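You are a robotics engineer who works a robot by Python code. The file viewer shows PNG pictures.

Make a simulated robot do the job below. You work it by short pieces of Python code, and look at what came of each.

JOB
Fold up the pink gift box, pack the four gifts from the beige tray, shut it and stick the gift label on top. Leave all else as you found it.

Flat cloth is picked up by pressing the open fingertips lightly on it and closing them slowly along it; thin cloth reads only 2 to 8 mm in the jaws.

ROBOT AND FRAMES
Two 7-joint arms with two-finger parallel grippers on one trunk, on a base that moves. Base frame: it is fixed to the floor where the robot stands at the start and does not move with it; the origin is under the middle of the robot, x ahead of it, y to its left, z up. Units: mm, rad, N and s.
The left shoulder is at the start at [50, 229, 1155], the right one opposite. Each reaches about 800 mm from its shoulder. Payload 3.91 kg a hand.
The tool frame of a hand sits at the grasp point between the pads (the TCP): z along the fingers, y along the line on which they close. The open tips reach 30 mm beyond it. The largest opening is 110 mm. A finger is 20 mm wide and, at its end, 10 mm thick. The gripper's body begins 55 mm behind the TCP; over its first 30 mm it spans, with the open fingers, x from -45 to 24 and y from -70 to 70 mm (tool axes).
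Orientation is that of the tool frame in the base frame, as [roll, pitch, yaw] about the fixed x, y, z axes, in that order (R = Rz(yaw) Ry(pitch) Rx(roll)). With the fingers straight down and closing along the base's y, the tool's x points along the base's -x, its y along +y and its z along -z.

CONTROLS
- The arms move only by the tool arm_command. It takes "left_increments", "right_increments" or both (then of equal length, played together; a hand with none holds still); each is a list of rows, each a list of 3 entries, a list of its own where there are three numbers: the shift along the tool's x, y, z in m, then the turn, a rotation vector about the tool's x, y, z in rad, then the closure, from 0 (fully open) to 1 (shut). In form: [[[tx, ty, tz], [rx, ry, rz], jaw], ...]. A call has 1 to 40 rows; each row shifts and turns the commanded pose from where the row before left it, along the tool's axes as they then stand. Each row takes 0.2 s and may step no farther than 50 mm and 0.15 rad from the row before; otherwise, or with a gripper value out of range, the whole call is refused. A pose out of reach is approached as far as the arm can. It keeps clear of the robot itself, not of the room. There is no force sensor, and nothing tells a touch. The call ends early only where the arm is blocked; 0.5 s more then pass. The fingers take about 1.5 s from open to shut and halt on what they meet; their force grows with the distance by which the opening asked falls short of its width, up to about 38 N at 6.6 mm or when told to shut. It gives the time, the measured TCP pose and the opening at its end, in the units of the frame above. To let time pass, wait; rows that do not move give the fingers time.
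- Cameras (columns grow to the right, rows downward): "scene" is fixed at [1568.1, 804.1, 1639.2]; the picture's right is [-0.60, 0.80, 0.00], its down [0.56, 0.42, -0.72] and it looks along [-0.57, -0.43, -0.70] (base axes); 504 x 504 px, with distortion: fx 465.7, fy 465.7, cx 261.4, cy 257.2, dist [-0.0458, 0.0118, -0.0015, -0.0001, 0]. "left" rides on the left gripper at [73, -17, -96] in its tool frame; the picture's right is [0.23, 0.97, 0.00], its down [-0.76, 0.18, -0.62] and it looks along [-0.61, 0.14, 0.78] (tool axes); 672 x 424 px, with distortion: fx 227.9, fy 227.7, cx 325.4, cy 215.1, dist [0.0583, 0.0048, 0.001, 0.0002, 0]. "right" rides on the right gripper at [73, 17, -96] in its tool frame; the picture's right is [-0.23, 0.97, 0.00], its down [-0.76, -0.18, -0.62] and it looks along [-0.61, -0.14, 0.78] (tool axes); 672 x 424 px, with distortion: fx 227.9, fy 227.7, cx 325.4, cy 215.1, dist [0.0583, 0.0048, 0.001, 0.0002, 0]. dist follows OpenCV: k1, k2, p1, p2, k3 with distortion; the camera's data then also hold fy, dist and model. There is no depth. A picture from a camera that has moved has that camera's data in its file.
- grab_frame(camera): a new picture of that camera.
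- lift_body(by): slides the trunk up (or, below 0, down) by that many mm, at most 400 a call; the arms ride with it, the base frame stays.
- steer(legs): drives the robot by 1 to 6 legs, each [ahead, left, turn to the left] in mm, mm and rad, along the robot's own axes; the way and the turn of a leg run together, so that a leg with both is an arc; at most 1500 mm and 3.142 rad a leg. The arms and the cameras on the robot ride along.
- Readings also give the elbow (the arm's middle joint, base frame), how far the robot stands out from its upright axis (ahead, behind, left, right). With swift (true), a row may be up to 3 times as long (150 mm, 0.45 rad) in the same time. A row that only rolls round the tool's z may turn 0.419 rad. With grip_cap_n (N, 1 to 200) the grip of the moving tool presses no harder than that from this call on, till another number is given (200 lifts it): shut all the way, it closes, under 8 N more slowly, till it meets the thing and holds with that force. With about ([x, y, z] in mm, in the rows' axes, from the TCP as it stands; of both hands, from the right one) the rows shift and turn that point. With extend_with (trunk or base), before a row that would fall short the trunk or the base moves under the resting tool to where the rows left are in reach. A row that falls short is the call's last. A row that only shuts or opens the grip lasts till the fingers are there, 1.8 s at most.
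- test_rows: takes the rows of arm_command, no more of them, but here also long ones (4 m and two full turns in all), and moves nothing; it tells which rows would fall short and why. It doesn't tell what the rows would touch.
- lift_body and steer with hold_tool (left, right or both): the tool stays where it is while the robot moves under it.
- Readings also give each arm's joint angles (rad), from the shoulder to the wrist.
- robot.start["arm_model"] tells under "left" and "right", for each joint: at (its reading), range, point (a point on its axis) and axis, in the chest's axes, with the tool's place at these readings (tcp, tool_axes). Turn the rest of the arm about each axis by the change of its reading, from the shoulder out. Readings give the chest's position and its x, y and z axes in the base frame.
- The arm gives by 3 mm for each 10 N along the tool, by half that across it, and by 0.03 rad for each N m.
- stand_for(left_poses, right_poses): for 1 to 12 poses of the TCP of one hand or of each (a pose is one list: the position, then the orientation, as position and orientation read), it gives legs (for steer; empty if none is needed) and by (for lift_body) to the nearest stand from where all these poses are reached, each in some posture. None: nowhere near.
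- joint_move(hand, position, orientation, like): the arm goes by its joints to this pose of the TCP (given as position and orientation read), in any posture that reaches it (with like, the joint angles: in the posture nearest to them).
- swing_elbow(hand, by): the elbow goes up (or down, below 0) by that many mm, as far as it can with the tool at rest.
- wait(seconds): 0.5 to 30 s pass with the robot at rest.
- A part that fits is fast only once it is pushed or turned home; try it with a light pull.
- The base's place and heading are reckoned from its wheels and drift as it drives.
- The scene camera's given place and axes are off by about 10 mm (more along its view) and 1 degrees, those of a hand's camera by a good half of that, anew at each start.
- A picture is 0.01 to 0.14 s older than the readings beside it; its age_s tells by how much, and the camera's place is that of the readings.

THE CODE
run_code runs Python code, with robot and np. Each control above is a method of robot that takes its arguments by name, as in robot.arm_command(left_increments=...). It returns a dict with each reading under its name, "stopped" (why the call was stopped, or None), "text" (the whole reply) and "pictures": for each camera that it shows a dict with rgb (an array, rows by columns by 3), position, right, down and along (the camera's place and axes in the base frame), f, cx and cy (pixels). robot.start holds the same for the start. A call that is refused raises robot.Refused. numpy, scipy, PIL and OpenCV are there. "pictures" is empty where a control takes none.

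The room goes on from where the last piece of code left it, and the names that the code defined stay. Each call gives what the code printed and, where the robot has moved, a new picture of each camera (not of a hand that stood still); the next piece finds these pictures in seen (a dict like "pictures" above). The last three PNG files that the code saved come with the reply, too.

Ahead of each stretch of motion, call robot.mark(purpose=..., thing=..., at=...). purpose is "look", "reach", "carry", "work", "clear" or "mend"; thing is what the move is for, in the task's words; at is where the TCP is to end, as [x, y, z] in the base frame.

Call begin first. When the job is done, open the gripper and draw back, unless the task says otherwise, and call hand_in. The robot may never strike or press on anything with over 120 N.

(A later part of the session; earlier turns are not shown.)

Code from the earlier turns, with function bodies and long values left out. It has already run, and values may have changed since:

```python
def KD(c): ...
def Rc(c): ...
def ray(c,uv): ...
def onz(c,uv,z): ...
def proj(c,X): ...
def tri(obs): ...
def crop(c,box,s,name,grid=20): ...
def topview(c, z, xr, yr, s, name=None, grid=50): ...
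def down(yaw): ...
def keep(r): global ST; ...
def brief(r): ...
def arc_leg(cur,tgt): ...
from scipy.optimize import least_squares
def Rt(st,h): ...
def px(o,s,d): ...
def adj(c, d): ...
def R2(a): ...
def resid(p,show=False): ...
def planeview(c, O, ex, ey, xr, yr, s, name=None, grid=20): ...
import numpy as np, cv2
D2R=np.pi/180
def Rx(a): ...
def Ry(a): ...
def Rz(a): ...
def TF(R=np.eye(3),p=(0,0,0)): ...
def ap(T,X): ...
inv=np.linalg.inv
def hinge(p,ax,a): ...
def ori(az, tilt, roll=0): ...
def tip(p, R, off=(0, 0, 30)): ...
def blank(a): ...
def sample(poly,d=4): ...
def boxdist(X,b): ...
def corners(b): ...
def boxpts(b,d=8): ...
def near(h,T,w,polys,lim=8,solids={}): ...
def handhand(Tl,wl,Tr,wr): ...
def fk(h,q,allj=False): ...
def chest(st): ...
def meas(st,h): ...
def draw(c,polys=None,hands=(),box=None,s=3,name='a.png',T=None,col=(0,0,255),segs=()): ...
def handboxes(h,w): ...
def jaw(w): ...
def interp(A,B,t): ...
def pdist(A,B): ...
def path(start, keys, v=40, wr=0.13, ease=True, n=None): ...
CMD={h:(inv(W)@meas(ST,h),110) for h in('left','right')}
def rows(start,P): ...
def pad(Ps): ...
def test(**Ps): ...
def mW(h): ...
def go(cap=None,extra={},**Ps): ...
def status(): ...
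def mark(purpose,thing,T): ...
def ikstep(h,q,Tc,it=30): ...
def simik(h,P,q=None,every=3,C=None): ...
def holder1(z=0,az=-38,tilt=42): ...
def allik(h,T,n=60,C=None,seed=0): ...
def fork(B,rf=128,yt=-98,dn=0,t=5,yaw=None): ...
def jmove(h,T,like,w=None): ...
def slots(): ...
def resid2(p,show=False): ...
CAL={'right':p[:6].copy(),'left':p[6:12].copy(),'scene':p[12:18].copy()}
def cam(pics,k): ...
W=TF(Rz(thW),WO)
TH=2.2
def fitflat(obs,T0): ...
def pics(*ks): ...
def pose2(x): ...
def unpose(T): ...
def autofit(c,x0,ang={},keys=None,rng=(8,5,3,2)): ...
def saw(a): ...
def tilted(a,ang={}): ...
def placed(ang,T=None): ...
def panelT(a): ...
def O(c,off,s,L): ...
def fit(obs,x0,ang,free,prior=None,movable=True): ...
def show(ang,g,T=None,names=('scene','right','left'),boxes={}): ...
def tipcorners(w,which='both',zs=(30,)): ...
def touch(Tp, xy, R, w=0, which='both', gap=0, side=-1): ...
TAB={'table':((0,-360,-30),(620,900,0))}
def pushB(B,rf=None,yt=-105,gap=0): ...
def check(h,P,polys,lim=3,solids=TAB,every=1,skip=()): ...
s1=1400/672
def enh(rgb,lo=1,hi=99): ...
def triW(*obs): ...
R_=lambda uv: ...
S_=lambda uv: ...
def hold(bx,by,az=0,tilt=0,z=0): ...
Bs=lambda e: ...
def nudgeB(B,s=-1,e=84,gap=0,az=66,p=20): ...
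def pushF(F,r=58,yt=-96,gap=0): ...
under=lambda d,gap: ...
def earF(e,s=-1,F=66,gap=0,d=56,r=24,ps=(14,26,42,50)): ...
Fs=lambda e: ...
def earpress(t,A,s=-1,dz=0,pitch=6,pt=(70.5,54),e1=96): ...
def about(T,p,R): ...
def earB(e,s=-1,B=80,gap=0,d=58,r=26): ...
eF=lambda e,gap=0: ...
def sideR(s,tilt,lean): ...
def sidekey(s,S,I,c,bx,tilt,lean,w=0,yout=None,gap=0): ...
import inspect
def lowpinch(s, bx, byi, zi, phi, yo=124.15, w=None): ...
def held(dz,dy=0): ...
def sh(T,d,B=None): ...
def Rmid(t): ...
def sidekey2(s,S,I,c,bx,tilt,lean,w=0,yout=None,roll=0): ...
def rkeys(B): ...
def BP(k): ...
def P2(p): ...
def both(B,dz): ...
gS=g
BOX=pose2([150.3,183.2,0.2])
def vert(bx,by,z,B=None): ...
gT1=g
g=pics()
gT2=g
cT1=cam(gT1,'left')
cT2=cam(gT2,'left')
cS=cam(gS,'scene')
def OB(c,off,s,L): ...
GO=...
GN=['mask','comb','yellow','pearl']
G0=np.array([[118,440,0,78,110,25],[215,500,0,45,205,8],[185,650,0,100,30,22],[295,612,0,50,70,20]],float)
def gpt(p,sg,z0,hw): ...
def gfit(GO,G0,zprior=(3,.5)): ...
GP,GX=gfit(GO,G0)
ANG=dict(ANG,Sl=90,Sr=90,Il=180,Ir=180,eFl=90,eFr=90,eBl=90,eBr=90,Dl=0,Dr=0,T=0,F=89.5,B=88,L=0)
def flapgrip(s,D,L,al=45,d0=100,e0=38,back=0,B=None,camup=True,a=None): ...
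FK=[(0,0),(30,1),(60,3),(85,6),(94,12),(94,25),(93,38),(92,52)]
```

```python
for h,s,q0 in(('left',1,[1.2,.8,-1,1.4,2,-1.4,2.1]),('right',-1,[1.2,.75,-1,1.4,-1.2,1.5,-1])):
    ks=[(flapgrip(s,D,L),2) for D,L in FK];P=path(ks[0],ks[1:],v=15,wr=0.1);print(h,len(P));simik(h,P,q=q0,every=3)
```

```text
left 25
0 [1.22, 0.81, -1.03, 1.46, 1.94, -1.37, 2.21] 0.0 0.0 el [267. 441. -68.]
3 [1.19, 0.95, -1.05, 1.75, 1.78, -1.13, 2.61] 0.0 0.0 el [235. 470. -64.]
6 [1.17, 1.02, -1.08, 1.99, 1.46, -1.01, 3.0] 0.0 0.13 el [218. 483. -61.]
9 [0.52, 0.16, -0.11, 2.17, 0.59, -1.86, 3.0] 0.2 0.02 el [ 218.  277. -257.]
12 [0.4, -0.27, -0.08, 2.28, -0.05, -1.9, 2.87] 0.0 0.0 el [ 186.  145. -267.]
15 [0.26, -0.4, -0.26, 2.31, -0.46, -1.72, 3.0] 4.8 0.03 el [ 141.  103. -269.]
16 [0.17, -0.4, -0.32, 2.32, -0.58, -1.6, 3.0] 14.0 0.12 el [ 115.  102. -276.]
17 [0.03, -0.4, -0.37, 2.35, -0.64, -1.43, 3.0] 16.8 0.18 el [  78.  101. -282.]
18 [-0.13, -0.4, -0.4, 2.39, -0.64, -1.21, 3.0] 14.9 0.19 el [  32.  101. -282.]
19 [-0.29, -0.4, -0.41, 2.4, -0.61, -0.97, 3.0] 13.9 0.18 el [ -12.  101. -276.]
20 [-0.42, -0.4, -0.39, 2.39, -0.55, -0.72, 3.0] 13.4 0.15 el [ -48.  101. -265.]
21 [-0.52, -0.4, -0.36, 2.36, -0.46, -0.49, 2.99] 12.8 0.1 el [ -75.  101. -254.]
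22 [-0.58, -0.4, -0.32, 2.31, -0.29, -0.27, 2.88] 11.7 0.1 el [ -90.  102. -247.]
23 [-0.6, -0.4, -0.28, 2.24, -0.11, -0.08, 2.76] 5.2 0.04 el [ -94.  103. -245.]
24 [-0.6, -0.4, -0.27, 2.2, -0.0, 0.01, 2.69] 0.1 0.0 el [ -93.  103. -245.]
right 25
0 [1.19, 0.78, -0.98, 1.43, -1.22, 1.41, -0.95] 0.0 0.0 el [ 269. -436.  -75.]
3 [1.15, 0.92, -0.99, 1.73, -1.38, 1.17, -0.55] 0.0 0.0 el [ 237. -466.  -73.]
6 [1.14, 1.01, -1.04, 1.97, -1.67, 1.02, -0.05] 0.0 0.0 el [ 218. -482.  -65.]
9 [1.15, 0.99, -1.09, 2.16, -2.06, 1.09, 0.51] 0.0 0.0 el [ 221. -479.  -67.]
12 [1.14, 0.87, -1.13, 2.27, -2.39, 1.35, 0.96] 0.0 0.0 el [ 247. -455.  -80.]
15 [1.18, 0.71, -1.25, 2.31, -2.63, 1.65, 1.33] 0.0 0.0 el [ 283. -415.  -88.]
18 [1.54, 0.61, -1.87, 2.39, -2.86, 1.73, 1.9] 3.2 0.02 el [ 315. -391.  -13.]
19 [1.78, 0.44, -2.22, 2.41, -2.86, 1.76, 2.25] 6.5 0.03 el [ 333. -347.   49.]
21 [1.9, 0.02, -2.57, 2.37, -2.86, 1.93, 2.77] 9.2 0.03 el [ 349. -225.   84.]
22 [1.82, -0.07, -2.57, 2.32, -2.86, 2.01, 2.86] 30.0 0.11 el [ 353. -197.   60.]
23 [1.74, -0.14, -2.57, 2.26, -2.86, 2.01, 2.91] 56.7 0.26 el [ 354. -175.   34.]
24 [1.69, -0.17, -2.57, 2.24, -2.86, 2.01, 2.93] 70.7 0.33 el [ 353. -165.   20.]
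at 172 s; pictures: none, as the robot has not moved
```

```python
FK=[(0,0),(30,1),(60,3),(85,6),(94,12),(94,25),(93,38),(92,50)]
def fg(s,D,L,**k): return flapgrip(s,D,L,**dict(dict(al=30,d0=100,e0=50,camup=False),**k))
for h,s in(('left',1),('right',-1)):
    ks=[(fg(s,D,L),2) for D,L in FK]
    P=path(CMD[h],[(sh(CMD[h][0],(0,s*30,60)),20),(fg(s,0,0,back=50),20),ks[0]],v=35,wr=0.14);print(h,len(P));q=simik(h,P,every=5)
    P=path(ks[0],ks[1:],v=15,wr=0.1);print(h,len(P));simik(h,P,q=q,every=3)
    for (T,w),(D,L) in zip(ks,FK): print(D,L,T[:3,3],near(h,T,w,{k:v for k,v in placed(dict(ANG,L=L,Dl=D,Dr=D,T=37)).items() if k not in('Dl','Dr')},20,TAB))
```

```text
left 16
0 [1.29, 0.61, -1.31, 1.82, 1.38, -1.72, 1.17] 0.0 0.0 el [306. 391. -67.]
5 [1.46, 0.78, -1.29, 1.81, 1.55, -1.61, 0.56] 0.0 0.0 el [283. 433. -21.]
10 [1.44, 0.82, -1.17, 1.6, 1.73, -1.55, -0.34] 0.0 0.0 el [274. 443. -23.]
15 [1.37, 0.73, -1.13, 1.41, 1.81, -1.54, -0.88] 0.0 0.0 el [289. 423. -41.]
left 25
0 [1.36, 0.76, -1.13, 1.46, 1.79, -1.51, -0.82] 0.0 0.0 el [285. 428. -41.]
3 [1.34, 0.86, -1.15, 1.7, 1.68, -1.37, -0.42] 0.0 0.0 el [262. 452. -40.]
6 [1.35, 0.92, -1.18, 1.9, 1.51, -1.3, 0.02] 0.0 0.0 el [250. 463. -37.]
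9 [1.37, 0.9, -1.22, 2.05, 1.3, -1.33, 0.49] 0.0 0.0 el [254. 461. -34.]
12 [1.39, 0.82, -1.26, 2.15, 1.1, -1.46, 0.93] 0.0 0.0 el [272. 443. -35.]
15 [1.4, 0.69, -1.31, 2.19, 0.95, -1.65, 1.33] 0.0 0.0 el [298. 412. -38.]
18 [1.43, 0.64, -1.54, 2.34, 0.63, -1.73, 1.69] 0.0 0.0 el [308. 398. -36.]
21 [1.4, 0.59, -1.89, 2.44, 0.12, -1.83, 1.92] 0.0 0.0 el [314. 385. -51.]
24 [1.2, 0.56, -2.04, 2.36, -0.4, -1.92, 1.9] 0.0 0.0 el [ 300.  379. -107.]
0 0 [235.8 360.5 205.5] {}
30 1 [201.2 351.7 206.1] {}
60 3 [173.1 327.8 204.5] {}
85 6 [158.2 300.9 200.7] {'conn:T': 17.5}
94 12 [145.9 290.7 192.4] {'conn:T': 13.7}
94 25 [122.8 290.6 170.2] {'conn:T': 13.7}
93 38 [105.1 291.6 143.3] {'conn:T': 14.2}
92 50 [ 94.6 292.7 115.6] {'conn:T': 14.6}
right 16
0 [1.3, 0.62, -1.31, 1.82, -1.76, 1.72, -1.99] 0.0 0.0 el [ 305. -393.  -66.]
5 [1.46, 0.78, -1.29, 1.8, -1.59, 1.61, -2.61] 0.0 0.0 el [ 282. -434.  -21.]
10 [1.33, 0.77, -1.0, 1.58, -1.49, 1.65, -3.0] 0.0 0.5 el [ 279. -433.  -46.]
15 [1.18, 0.63, -0.8, 1.39, -1.54, 1.74, -3.0] 1.2 1.02 el [ 296. -399.  -85.]
right 25
0 [1.17, 0.64, -0.79, 1.43, -1.56, 1.71, -3.0] 0.2 0.96 el [ 292. -403.  -88.]
3 [1.13, 0.76, -0.83, 1.68, -1.61, 1.56, -3.0] 0.0 0.58 el [ 269. -432.  -88.]
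6 [1.24, 0.88, -1.03, 1.88, -1.67, 1.38, -3.0] 0.0 0.16 el [ 252. -457.  -59.]
9 [1.31, 0.89, -1.15, 2.04, -1.85, 1.36, -2.69] 0.0 0.0 el [ 254. -459.  -45.]
12 [1.33, 0.82, -1.19, 2.14, -2.05, 1.48, -2.26] 0.0 0.0 el [ 270. -443.  -46.]
15 [1.35, 0.7, -1.25, 2.19, -2.21, 1.67, -1.86] 0.0 0.0 el [ 295. -413.  -50.]
18 [1.39, 0.66, -1.5, 2.35, -2.53, 1.73, -1.5] 0.0 0.0 el [ 303. -403.  -46.]
21 [1.71, 0.48, -2.18, 2.45, -2.86, 1.75, -0.94] 3.7 0.02 el [ 331. -358.   28.]
22 [1.85, 0.25, -2.44, 2.43, -2.86, 1.8, -0.61] 4.3 0.02 el [ 346. -292.   68.]
23 [1.87, 0.02, -2.57, 2.4, -2.85, 1.89, -0.35] 12.8 0.04 el [ 351. -224.   76.]
24 [1.86, -0.07, -2.57, 2.38, -2.83, 1.94, -0.26] 31.6 0.1 el [ 351. -196.   71.]
0 0 [237.1   6.5 205.5] {}
30 1 [202.3  15.1 206.1] {}
60 3 [174.1  38.8 204.5] {}
85 6 [159.1  65.6 200.7] {'conn:T': 17.5}
94 12 [146.7  75.7 192.4] {'conn:T': 13.7}
94 25 [123.5  75.6 170.2] {'conn:T': 13.7}
93 38 [105.9  74.4 143.3] {'conn:T': 14.2}
92 50 [ 95.3  73.3 115.6] {'conn:T': 14.6}
at 172 s; pictures: none, as the robot has not moved
```

```python
for al,Lend in((30,50),(36,46),(24,50)):
    f_=lambda D,L,**k:fg(-1,D,L,camup=True,al=al,**k)
    FK_=FK[:-1]+[(92,Lend)]
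    ks=[(f_(D,L),2) for D,L in FK_]
    P0=path(CMD['right'],[(sh(CMD['right'][0],(0,-30,60)),20),(f_(0,0,back=50),20),ks[0]],v=45,wr=0.145)
    P=path(ks[0],ks[1:],v=25,wr=0.12);print('al',al,len(P0),len(P));test(right=P0+P)
    print([near('right',T,w,{k:v for k,v in placed(dict(ANG,L=L,Dl=D,Dr=D,T=37)).items() if k not in('Dl','Dr')},20,TAB) for (T,w),(D,L) in zip(ks,FK_)][::3])
    simik('right',P,q=[1.0,.6,-.6,1.4,-1.5,1.7,-1.0],every=4)
```

```text
al 30 15 21
right hand would fall short: row 36 (row 36: joint 3, 5 at its end (1 is at the shoulder); short by 9.0 mm and 0.07 rad; another posture of the arm reaches the last pose; with extend_with the robot looks for a place from which the rows are in reach)
[{}, {}, {'cam:T': 18.6}]
0 [1.14, 0.63, -0.75, 1.44, -1.58, 1.73, -0.81] 0.0 0.0 el [ 292. -400.  -94.]
4 [1.05, 0.76, -0.75, 1.81, -1.73, 1.57, -0.19] 0.0 0.0 el [ 260. -433. -103.]
8 [1.03, 0.75, -0.8, 2.07, -2.02, 1.61, 0.46] 0.0 0.0 el [ 260. -430. -109.]
12 [1.17, 0.65, -1.04, 2.18, -2.27, 1.76, 1.12] 0.0 0.0 el [ 291. -403.  -91.]
16 [1.38, 0.66, -1.64, 2.42, -2.75, 1.75, 1.75] 0.0 0.0 el [ 303. -402.  -50.]
17 [1.55, 0.59, -1.96, 2.44, -2.86, 1.75, 1.99] 3.8 0.02 el [ 318. -386.  -12.]
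18 [1.79, 0.35, -2.35, 2.44, -2.86, 1.79, 2.4] 8.9 0.05 el [ 342. -321.   51.]
20 [1.82, -0.01, -2.57, 2.37, -2.86, 1.96, 2.81] 17.3 0.05 el [ 354. -215.   60.]
al 36 16 20
right hand would fall short: row 36 (row 36: joint 3, 5 at its end (1 is at the shoulder); short by 9.0 mm and 0.07 rad; another posture of the arm reaches the last pose; with extend_with the robot looks for a place from which the rows are in reach)
[{}, {}, {}]
0 [1.07, 0.64, -0.67, 1.44, -1.55, 1.7, -0.84] 0.0 0.0 el [ 283. -404. -108.]
4 [0.94, 0.78, -0.64, 1.86, -1.75, 1.5, -0.22] 0.0 0.0 el [ 244. -439. -122.]
8 [0.92, 0.76, -0.71, 2.15, -2.12, 1.55, 0.47] 0.0 0.0 el [ 244. -434. -130.]
12 [1.05, 0.62, -0.99, 2.25, -2.46, 1.8, 1.13] 0.0 0.0 el [ 283. -397. -120.]
16 [1.54, 0.59, -1.95, 2.44, -2.86, 1.77, 1.98] 7.7 0.04 el [ 318. -385.  -14.]
17 [1.81, 0.33, -2.35, 2.44, -2.86, 1.81, 2.42] 8.5 0.05 el [ 343. -316.   56.]
18 [1.87, 0.05, -2.57, 2.4, -2.86, 1.91, 2.75] 3.9 0.01 el [ 352. -232.   75.]
19 [1.83, -0.02, -2.57, 2.37, -2.86, 1.99, 2.82] 19.1 0.06 el [ 354. -211.   63.]
al 24 15 21
every row is in reach
[{}, {'cam:T': 15.9}, {'cam:T': 13.2}]
0 [1.21, 0.61, -0.83, 1.44, -1.62, 1.77, -0.78] 0.0 0.0 el [ 300. -395.  -80.]
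4 [1.17, 0.74, -0.87, 1.77, -1.71, 1.62, -0.16] 0.0 0.0 el [ 274. -428.  -81.]
8 [1.16, 0.74, -0.91, 2.0, -1.94, 1.65, 0.48] 0.0 0.0 el [ 275. -425.  -86.]
12 [1.29, 0.66, -1.13, 2.1, -2.1, 1.74, 1.14] 0.0 0.0 el [ 299. -404.  -63.]
16 [1.38, 0.67, -1.56, 2.39, -2.59, 1.72, 1.7] 0.0 0.0 el [ 302. -405.  -47.]
18 [1.64, 0.54, -2.11, 2.45, -2.86, 1.74, 2.12] 6.5 0.03 el [ 326. -372.    8.]
19 [1.82, 0.26, -2.44, 2.43, -2.86, 1.8, 2.51] 8.9 0.05 el [ 348. -296.   59.]
20 [1.86, 0.08, -2.57, 2.41, -2.86, 1.84, 2.72] 0.3 0.0 el [ 352. -243.   73.]
at 172 s; pictures: scene
```

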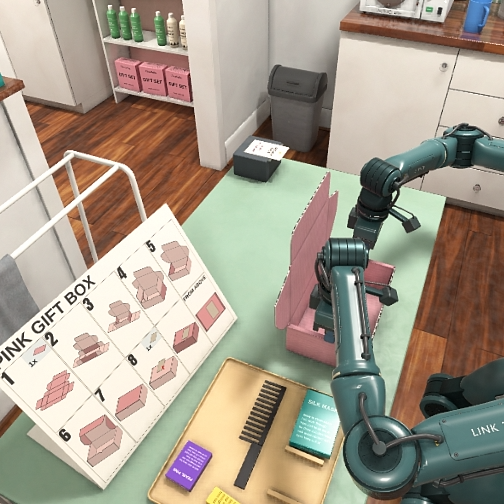

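```python
ex,ey=W[:3,0],W[:3,1]
def pv(c,z,xr,yr,s,name): return planeview(c,ap(W,[0,0,z]),ex,ey,xr,yr,s,name)
pv(cT1,13,(40,350),(360,700),4,'a.png');pv(cS,13,(40,350),(360,700),4,'b.png')
```

```text
at 172 s; pictures: a.png, b.png
```

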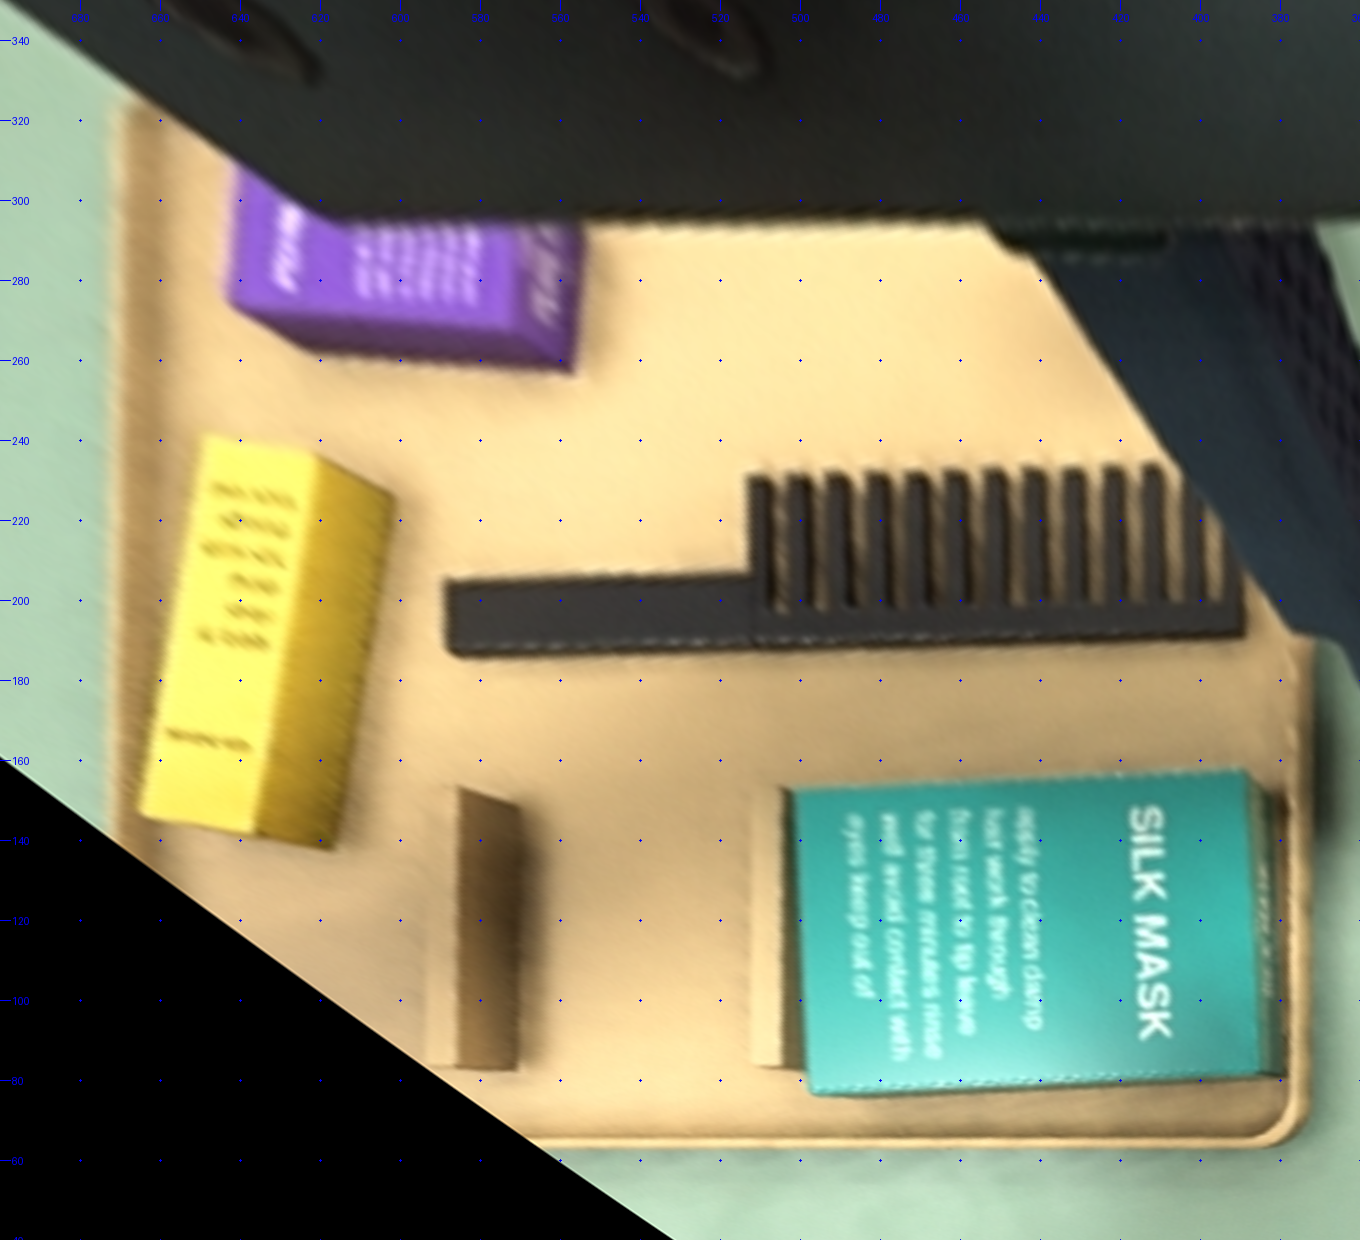

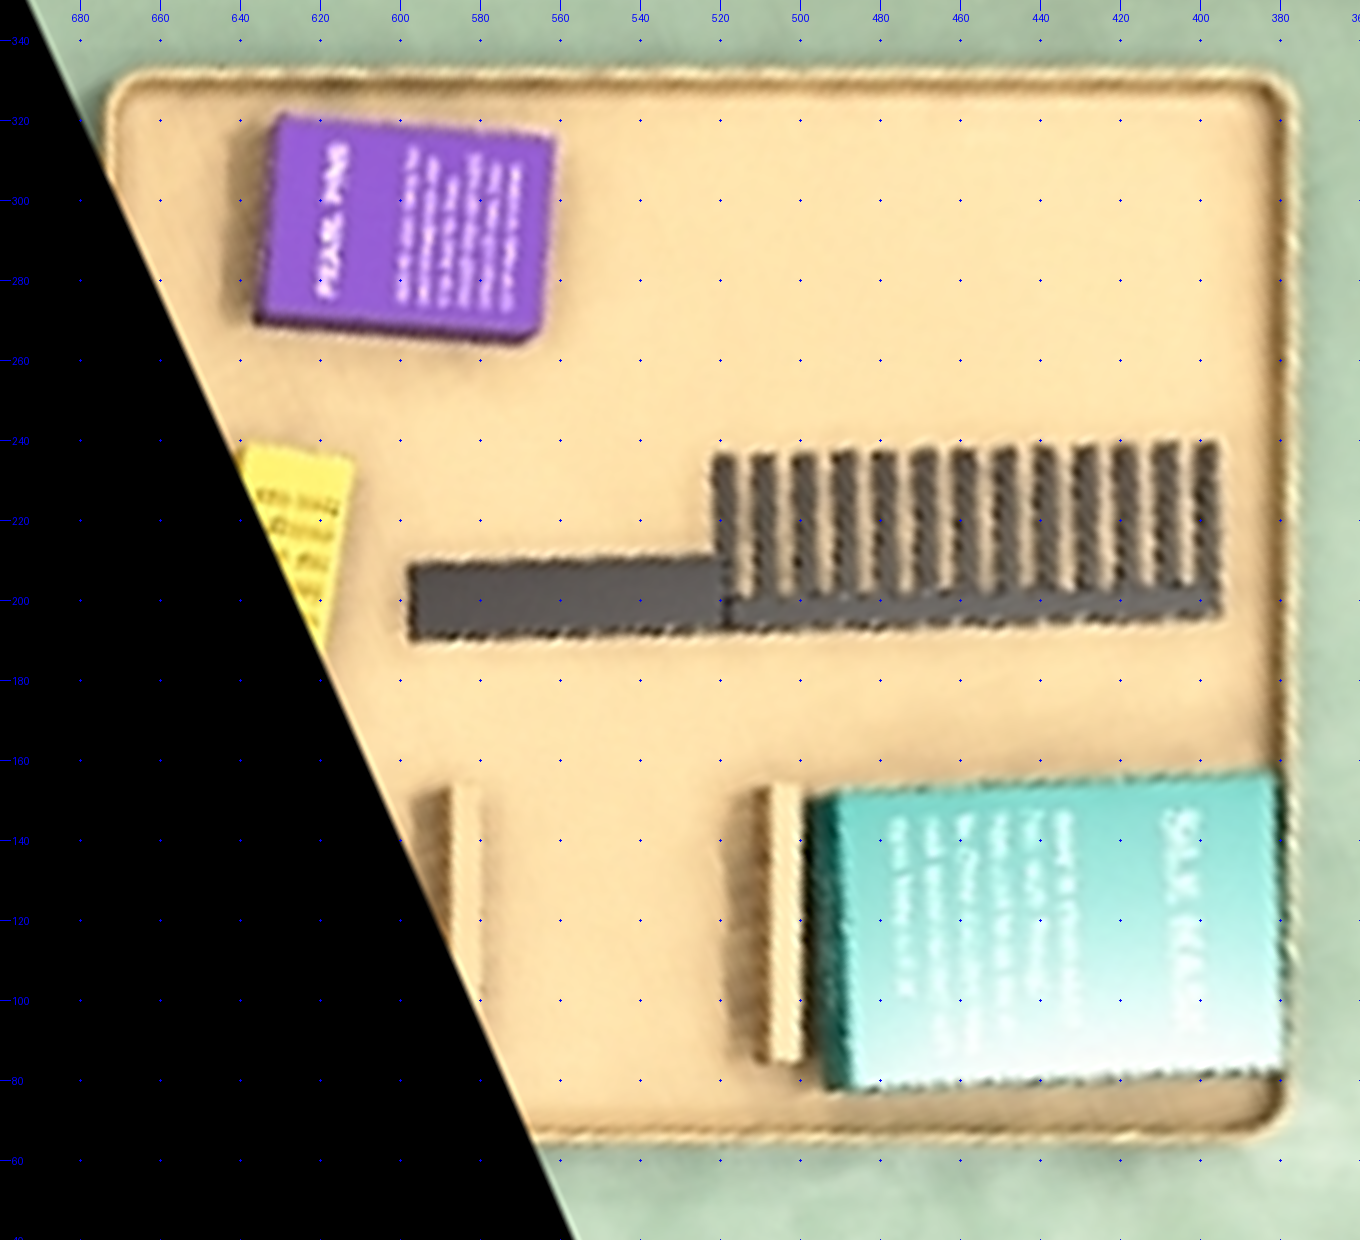

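```python
def down_(x,y,z,yaw): return tip((x,y,z),ori(yaw,0,0))
def fgR(D,L,**k): return fg(-1,D,L,camup=True,al=26,**k)
def fgL(D,L,**k): return fg(1,D,L,**k)
m=GP[0]
hovM=down_(m[0]+1,m[1],48,m[2]-90)
PLm=path(CMD['left'],[(vert(-7,121,96),4),(down_(128,365,104,-42),48),(hovM,82)],v=26,wr=0.14)
PRw=path(CMD['right'],[(vert(-7,-121,98),3),(interp(vert(0,-175,190),fgR(0,0,back=70),.5),14),(fgR(0,0,back=55),24)],v=26,wr=0.14)
print(len(PLm),len(PRw));pl_=placed(ANG)
check('left',PLm,pl_,14,{'table':TAB['table']});check('right',PRw,pl_,14,TAB);test(left=PLm,right=PRw)
simik('left',PLm,every=6);
```

```text
13 14
0 [143.8 303.6 116.2] {'f+t:Sl': 7.6, 'f-t:Sl': 8.4, 'f+t:Il': 9.2, 'f-t:Il': 7.6}
0 [144.7  62.9 116. ] {'f+t:Sr': 8.2, 'f-t:Sr': 7.4, 'f+t:Ir': 7.4, 'f-t:Ir': 8.9}
4 [173.9  21.6 196.4] {'body:T': 11.2}
every row is in reach
0 [1.29, 0.59, -1.31, 1.82, 1.37, -1.72, 1.19] 0.0 0.0 el [309. 386. -70.]
6 [1.39, 0.82, -1.4, 1.95, 1.48, -1.65, 0.35] 0.0 0.0 el [273. 442. -36.]
12 [1.3, 1.03, -1.47, 1.97, 1.4, -1.51, -0.58] 0.0 0.0 el [221. 485. -45.]
at 172 s; pictures: scene
```

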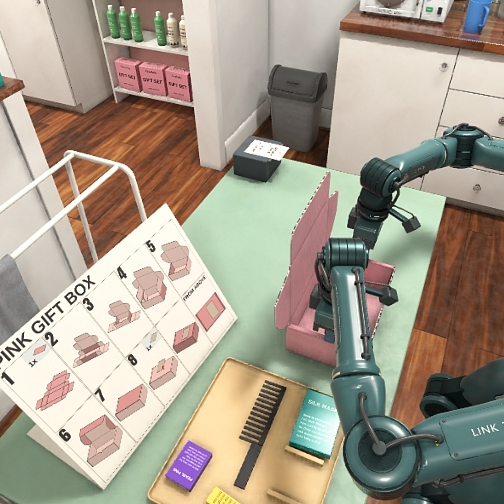

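```python
via=sh(interp(vert(0,-175,190),fgR(0,0,back=70),.5),(-12,-25,-15))
PRw=path(CMD['right'],[(vert(-7,-122,98),3),(via,14),(fgR(0,0,back=55),24)],v=28,wr=0.14)
check('right',PRw[1:],pl_,16,TAB);print(len(PRw));test(left=PLm,right=PRw)
mark('reach','gift: silk mask box',hovM);go(left=PLm,right=PRw)
def gpoly(i,GP_=None):
    p=(GP if GP_ is None else GP_)[i];T=pose2(p[:3]);return ap(T,[[sx*p[3]/2,sy*p[4]/2,p[5]] for sx,sy in((-1,-1),(-1,1),(1,1),(1,-1))])
g=pics();cs,cr,cl=cam(g,'scene'),cam(g,'right'),cam(g,'left')
draw(cl,{n:gpoly(i) for i,n in enumerate(GN)},box=(100,0,600,320),s=2.8,name='a.png')
pv(cl,17.7,(50,180),(360,520),8,'b.png')
draw(cr,placed(ANG),s=s1,name='c.png')
```

```text
14
every row is in reach
left W [118.8 440.6  78.6] err [1.4 1.2 0.6] rot [ 0.2 -0.1 -0.1] w 82.5 q [1.16, 1.02, -1.31, 1.98, 1.34, -1.57, -0.59]
right W [237.7 -16.4 255.9] err [-1.2 -0.7  0.1] rot [0.4 0.1 0.1] w 23.6 q [1.45, 0.72, -1.08, 1.35, -1.35, 1.71, -0.89]
t 175.8 chest [-293.8  185.7  339.2]
at 176 s; pictures: scene, right, left, a.png, b.png, c.png
```

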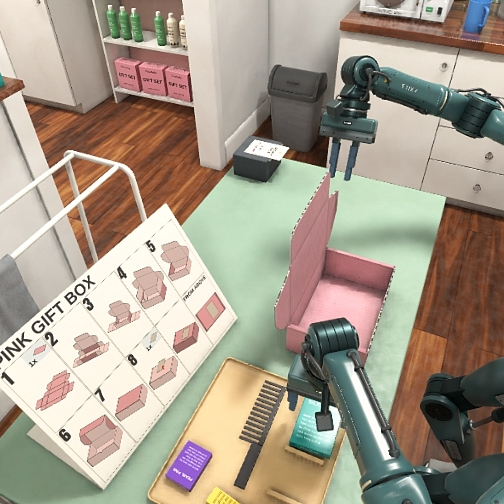

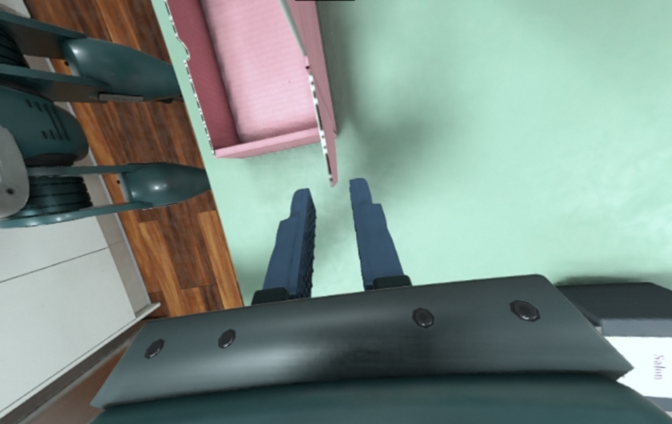

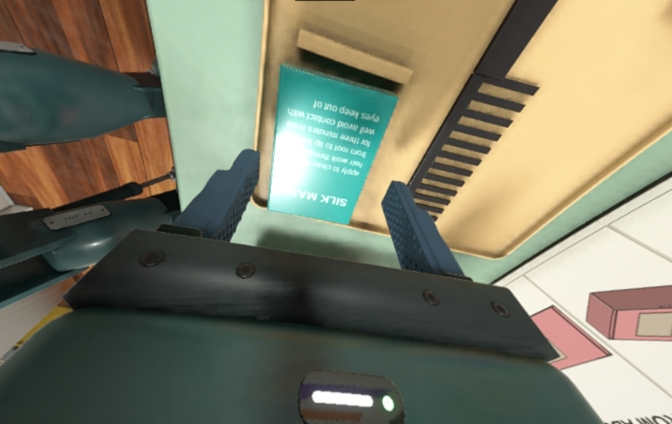

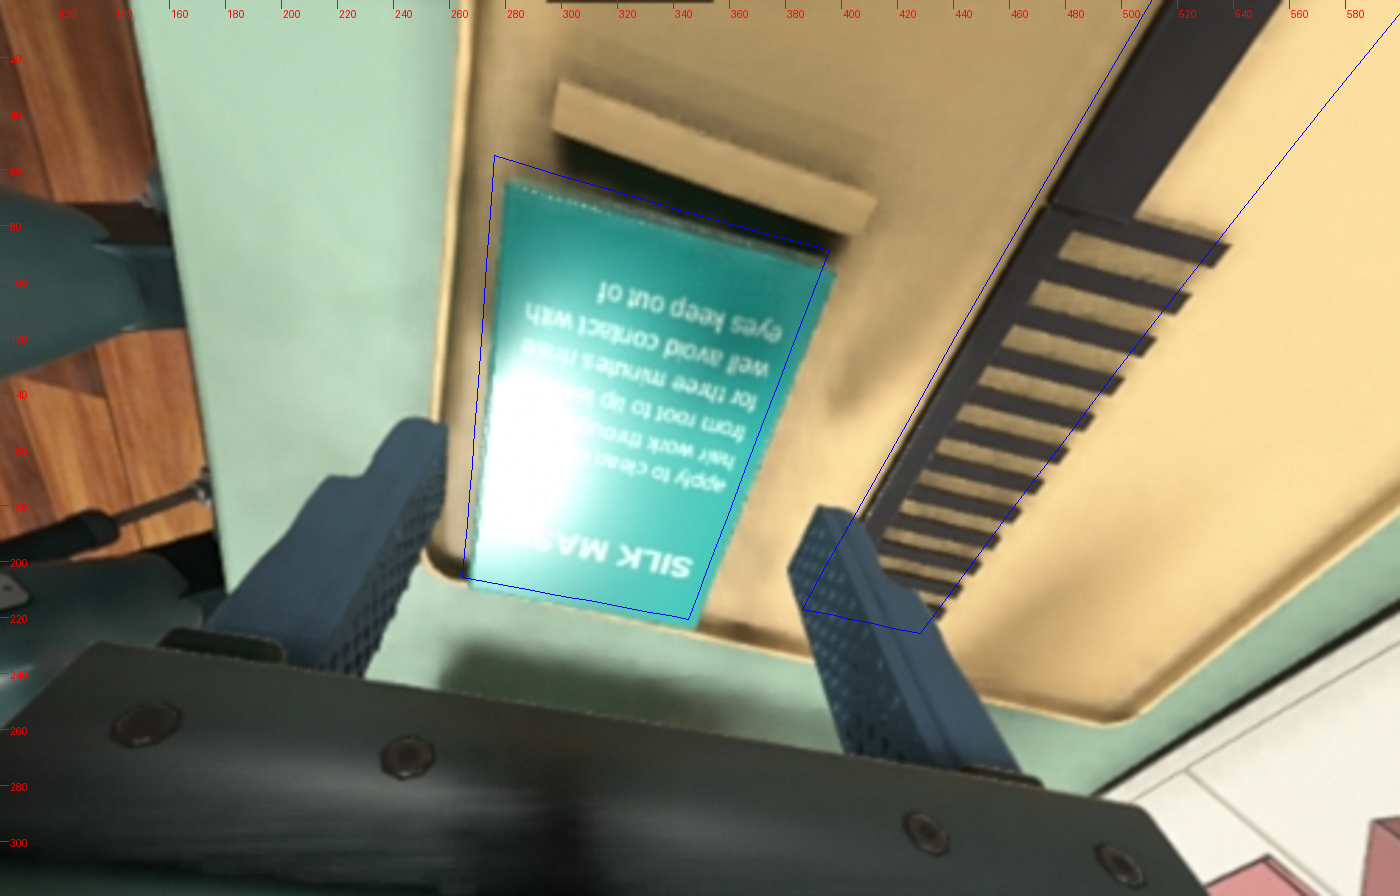

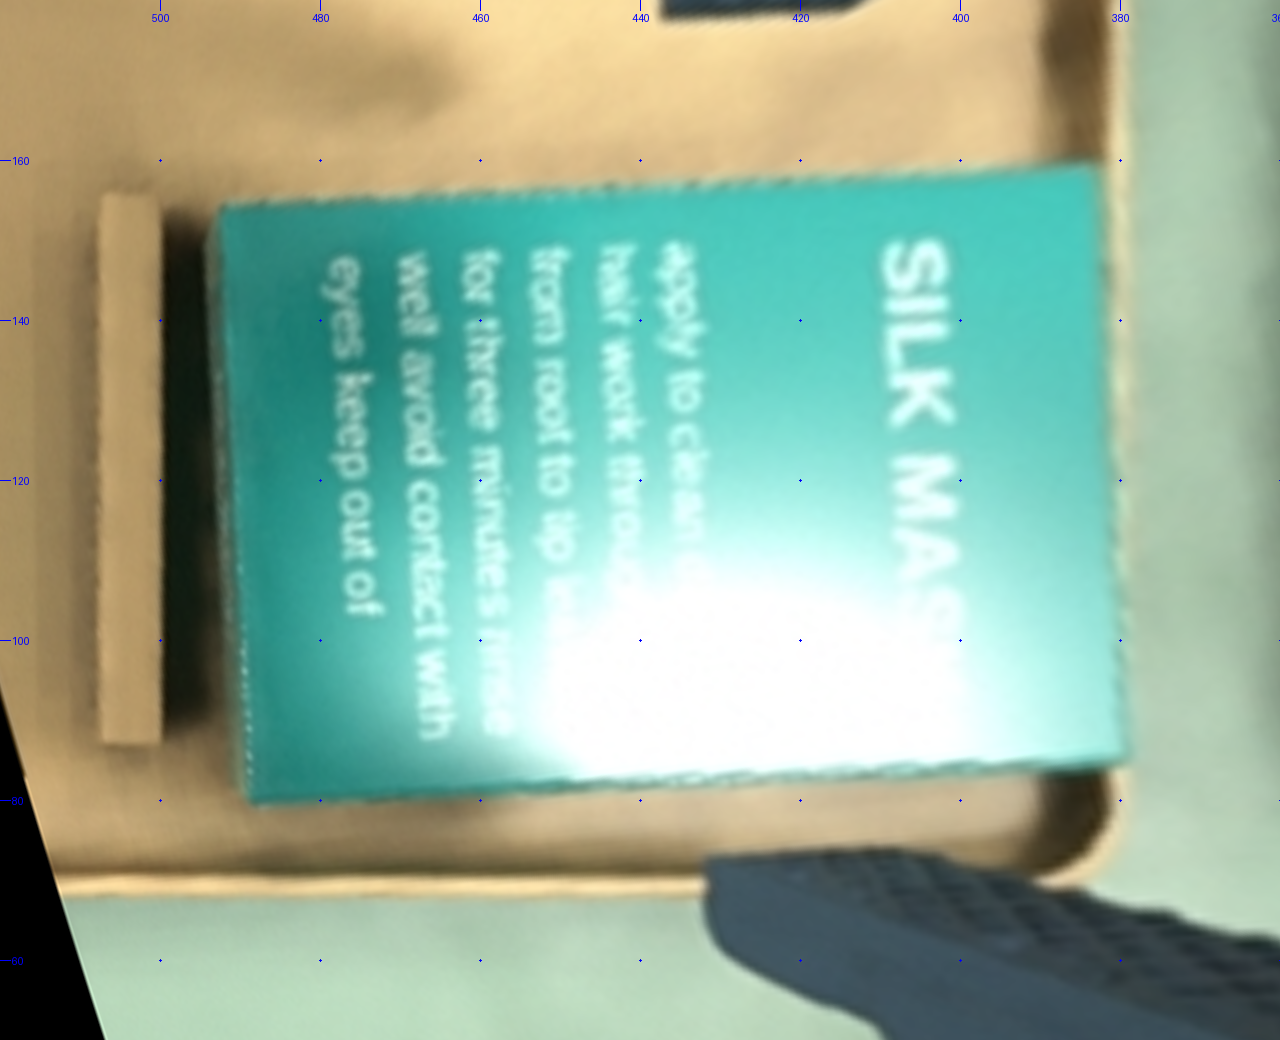

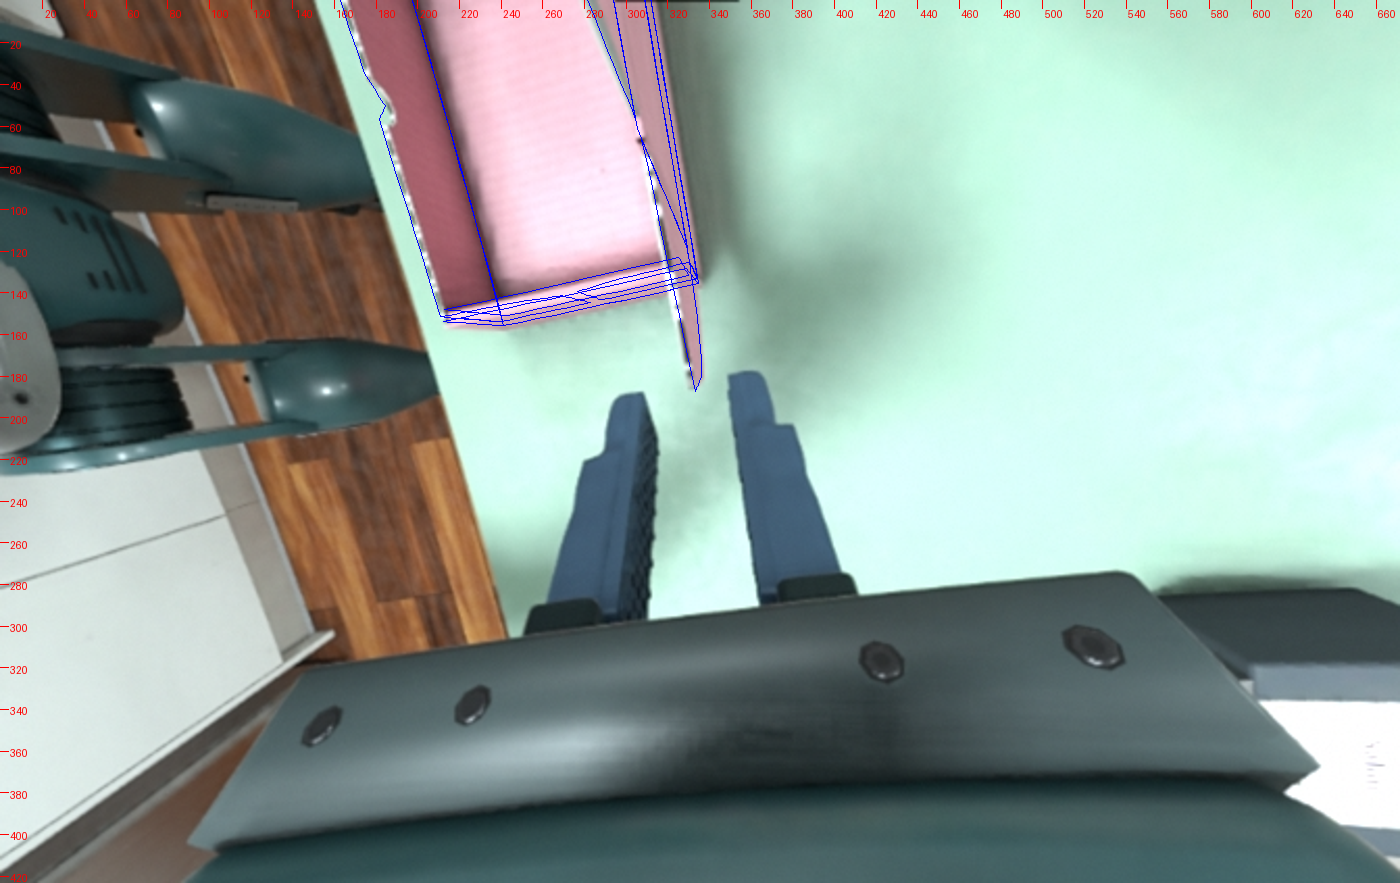

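```python
gM=g
draw(cl,None,hands=[('left',mW('left'),ST['left_grip_width'])],box=(180,130,460,270),s=5,name='a.png')
draw(cr,None,hands=[('right',mW('right'),ST['right_grip_width'])],box=(250,160,430,300),s=7,name='b.png')
print(CAL);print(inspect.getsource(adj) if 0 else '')
```

```text
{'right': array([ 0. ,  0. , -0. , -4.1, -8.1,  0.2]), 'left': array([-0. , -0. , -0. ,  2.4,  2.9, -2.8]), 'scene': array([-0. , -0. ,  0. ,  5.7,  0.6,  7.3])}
at 176 s; pictures: a.png, b.png
```

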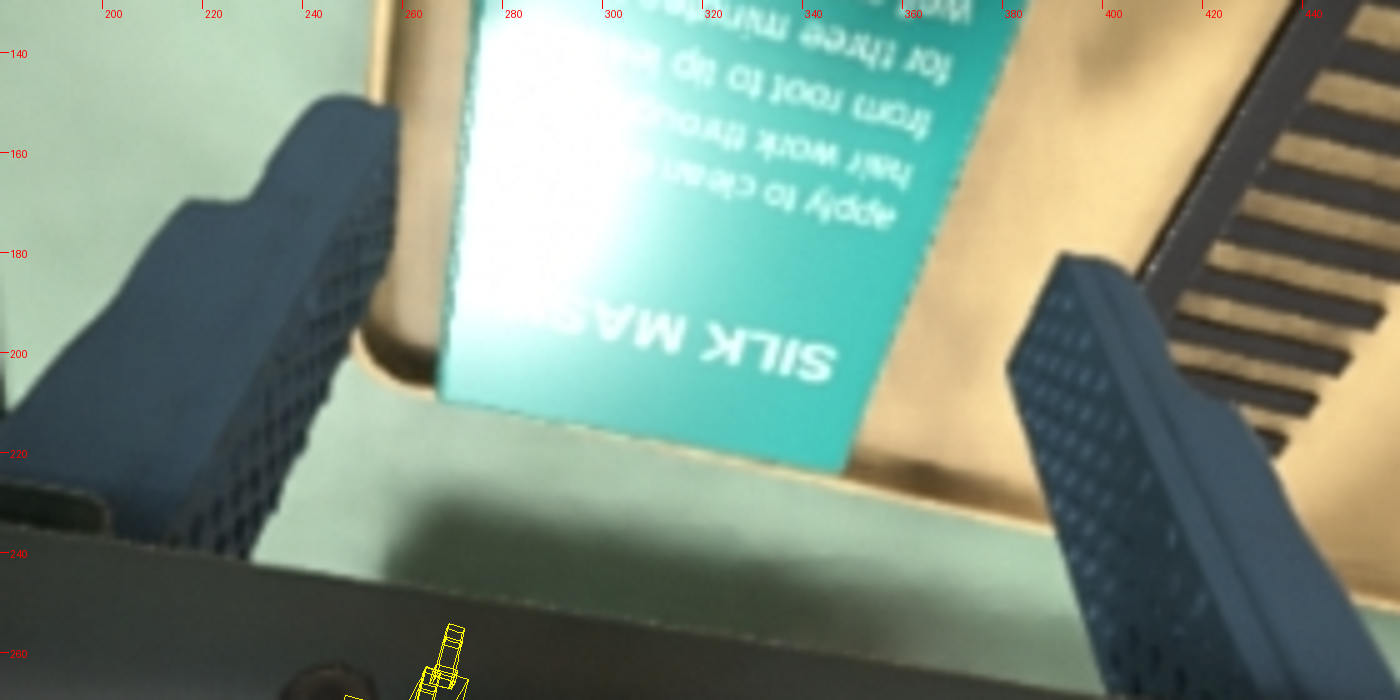

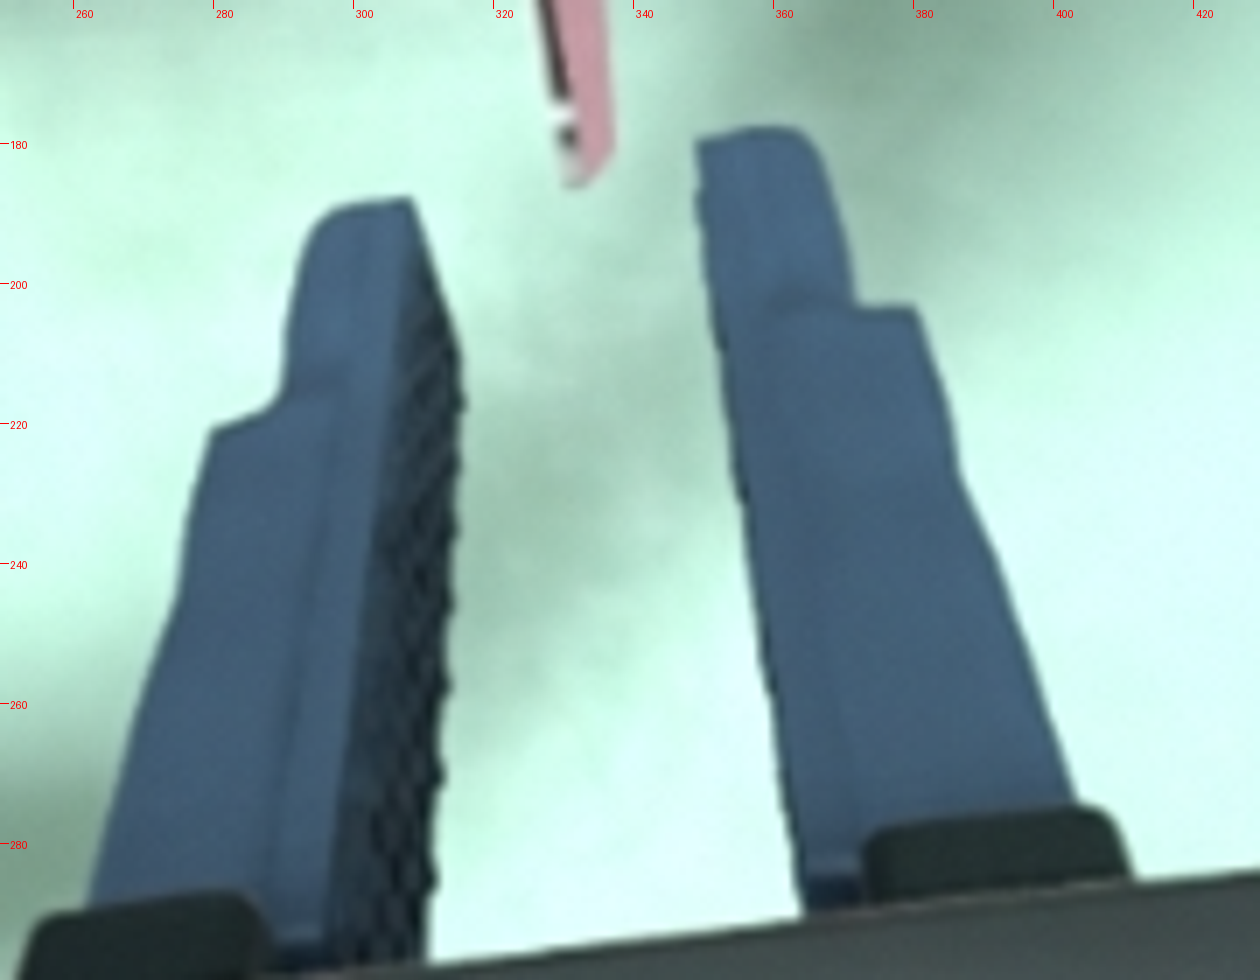

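```python
def intool(c,h,uv,z=30):
    Tb=W@mW(h);o=np.ravel(ap(inv(Tb),c['position']));d=inv(Tb)[:3,:3]@np.ravel(ray(c,uv)[-1] if isinstance(ray(c,uv),tuple) else ray(c,uv));return o+d*(z-o[2])/d[2]
px_=lambda off,s,uv:np.array([off[0]+uv[0]/s-.5,off[1]+uv[1]/s-.5])
print('left w/2',ST['left_grip_width']/2)
for uv in[(397,110),(1060,255),(1007,368)]: print(intool(cl,'left',px_((180,130),5,uv)),intool(g['left'],'left',px_((180,130),5,uv)))
print('right w/2',ST['right_grip_width']/2)
for uv in[(412,199),(696,142),(460,345)]: print(intool(cr,'right',px_((250,160),7,uv)),intool(g['right'],'right',px_((250,160),7,uv)))
print({k:v.round(4).tolist() for k,v in CAL.items()})
```

```text
left w/2 41.25
[  8.3 -40.6  30. ] [ 10.7 -41.7  30. ]
[ 8.3 44.7 30. ] [10.3 41.  30. ]
[-10.3  44.9  30. ] [-7.7 41.1 30. ]
right w/2 11.8
[  8.5 -11.5  30. ] [ -2.1 -10.9  30. ]
[ 8.8 14.  30. ] [-2.2 15.8 30. ]
[ -8.1 -11.3  30. ] [-19.6 -10.9  30. ]
{'right': [0.0051, 0.0059, -0.0127, -4.0919, -8.137, 0.2321], 'left': [-0.001, -0.0027, -0.0045, 2.3759, 2.9255, -2.8139], 'scene': [-0.0056, -0.0094, 0.0054, 5.6701, 0.586, 7.2558]}
at 176 s; pictures: none, as the robot has not moved
```

```python
raw={'T1':gT1['left'],'T2':gT2['left'],'M':gM['left']}
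GO2=[('T1' if c is cT1 else 'T2' if c is cT2 else 'S',n,sg,uv) for c,n,sg,uv in GO]
for sg,XY in(((-1,1,1),(79.6,488.8)),((-1,-1,1),(84.6,378.8)),((1,-1,1),(159.6,383)),((1,1,1),(154.6,492.5))):
    GO2.append(('M','mask',sg,proj(cl,ap(W,[*XY,17.7]))[0]))
TM=W@mW('left');wM=ST['left_grip_width']
FO=[((1,-1),px_((180,130),5,(397,110))),((1,1),px_((180,130),5,(1060,255))),((-1,1),px_((180,130),5,(1007,368)))]
def jf(x):
    cal=x[28:34];C={k:adj(v,cal) for k,v in raw.items()};C['S']=cS;Gp=x[:24].reshape(4,6);r=[]
    for c,n,sg,uv in GO2:
        p=np.ravel(gpt(Gp[GN.index(n)],sg,x[24],x[25]))
        if c=='S': p=p+np.r_[x[26:28],0]
        r.append((proj(C[c],ap(W,p))[0]-uv)*(1.5 if c=='M' else 1))
    for (sx,sy),uv in FO: r.append(3*(proj(C['M'],ap(TM,[sx*x[34],sy*(wM/2+x[35]),30]))[0]-uv))
    return np.r_[np.concatenate(r),(x[24]-3)*.5,x[26:28]*.15,(cal[:3]-CAL['left'][:3])/.006,cal[3:]/4,(x[34]-9.7)*2,x[35]*1.5]
s_=least_squares(jf,np.r_[GP.ravel(),GX,CAL['left'],9.7,0],loss='soft_l1')
print(s_.x[:24].reshape(4,6),s_.x[24:28],s_.x[28:].round(4).tolist(),np.sqrt(np.mean(s_.fun[:2*len(GO2)]**2)),s_.fun[2*len(GO2)-8:2*len(GO2)+6])
```

```text
[[117.5 435.9   2.6  73.7 108.5  16.7]
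 [217.4 492.2   1.3  44.8 203.6   3.7]
 [191.2 632.2  -9.2  94.3  26.4  13.7]
 [294.4 596.7  -4.2  49.   69.2  13. ]] [ 1.4 18.  -0.2  0.1] [-0.0028, -0.0076, -0.0032, 1.2069, 0.9248, -0.2225, 9.1709, 0.3622] 0.6183500416578119 [-0.1 -0.   0.9 -0.4 -0.1  0.2 -0.9 -0.3  0.1  0.5  0.6 -0.6 -0.3 -0.1]
at 176 s; pictures: none, as the robot has not moved
```

```python
CAL['left']=s_.x[28:34].copy();GP=s_.x[:24].reshape(4,6).copy();m=GP[0]
gM_=down_(m[0]-0.3,m[1]-1,5,m[2]-90)
P=path(CMD['left'],[(sh(gM_,(0,0,16)),80),(gM_,80)],v=11)
P+=[(sh(gM_,(-0.7,0,0)),69)]*2
test(left=P);mark('reach','gift: silk mask box',gM_);go(left=P)
g=pics('left');crop(g['left'],(100,0,600,320),2.8,'a.png')
```

```text
every row is in reach
left W [115.9 434.8  35.4] err [-0.6 -0.1  0.4] rot [ 0.3 -0.1  0.1] w 72.8 q [1.09, 0.99, -1.35, 1.94, 1.26, -1.49, -0.59]
right W [237.8 -16.4 255.9] err [-1.1 -0.6  0.1] rot [0.4 0.1 0.1] w 23.6 q [1.45, 0.72, -1.08, 1.35, -1.35, 1.71, -0.89]
t 177.9 chest [-293.7  185.7  339.2]
at 178 s; pictures: scene, left, a.png
```

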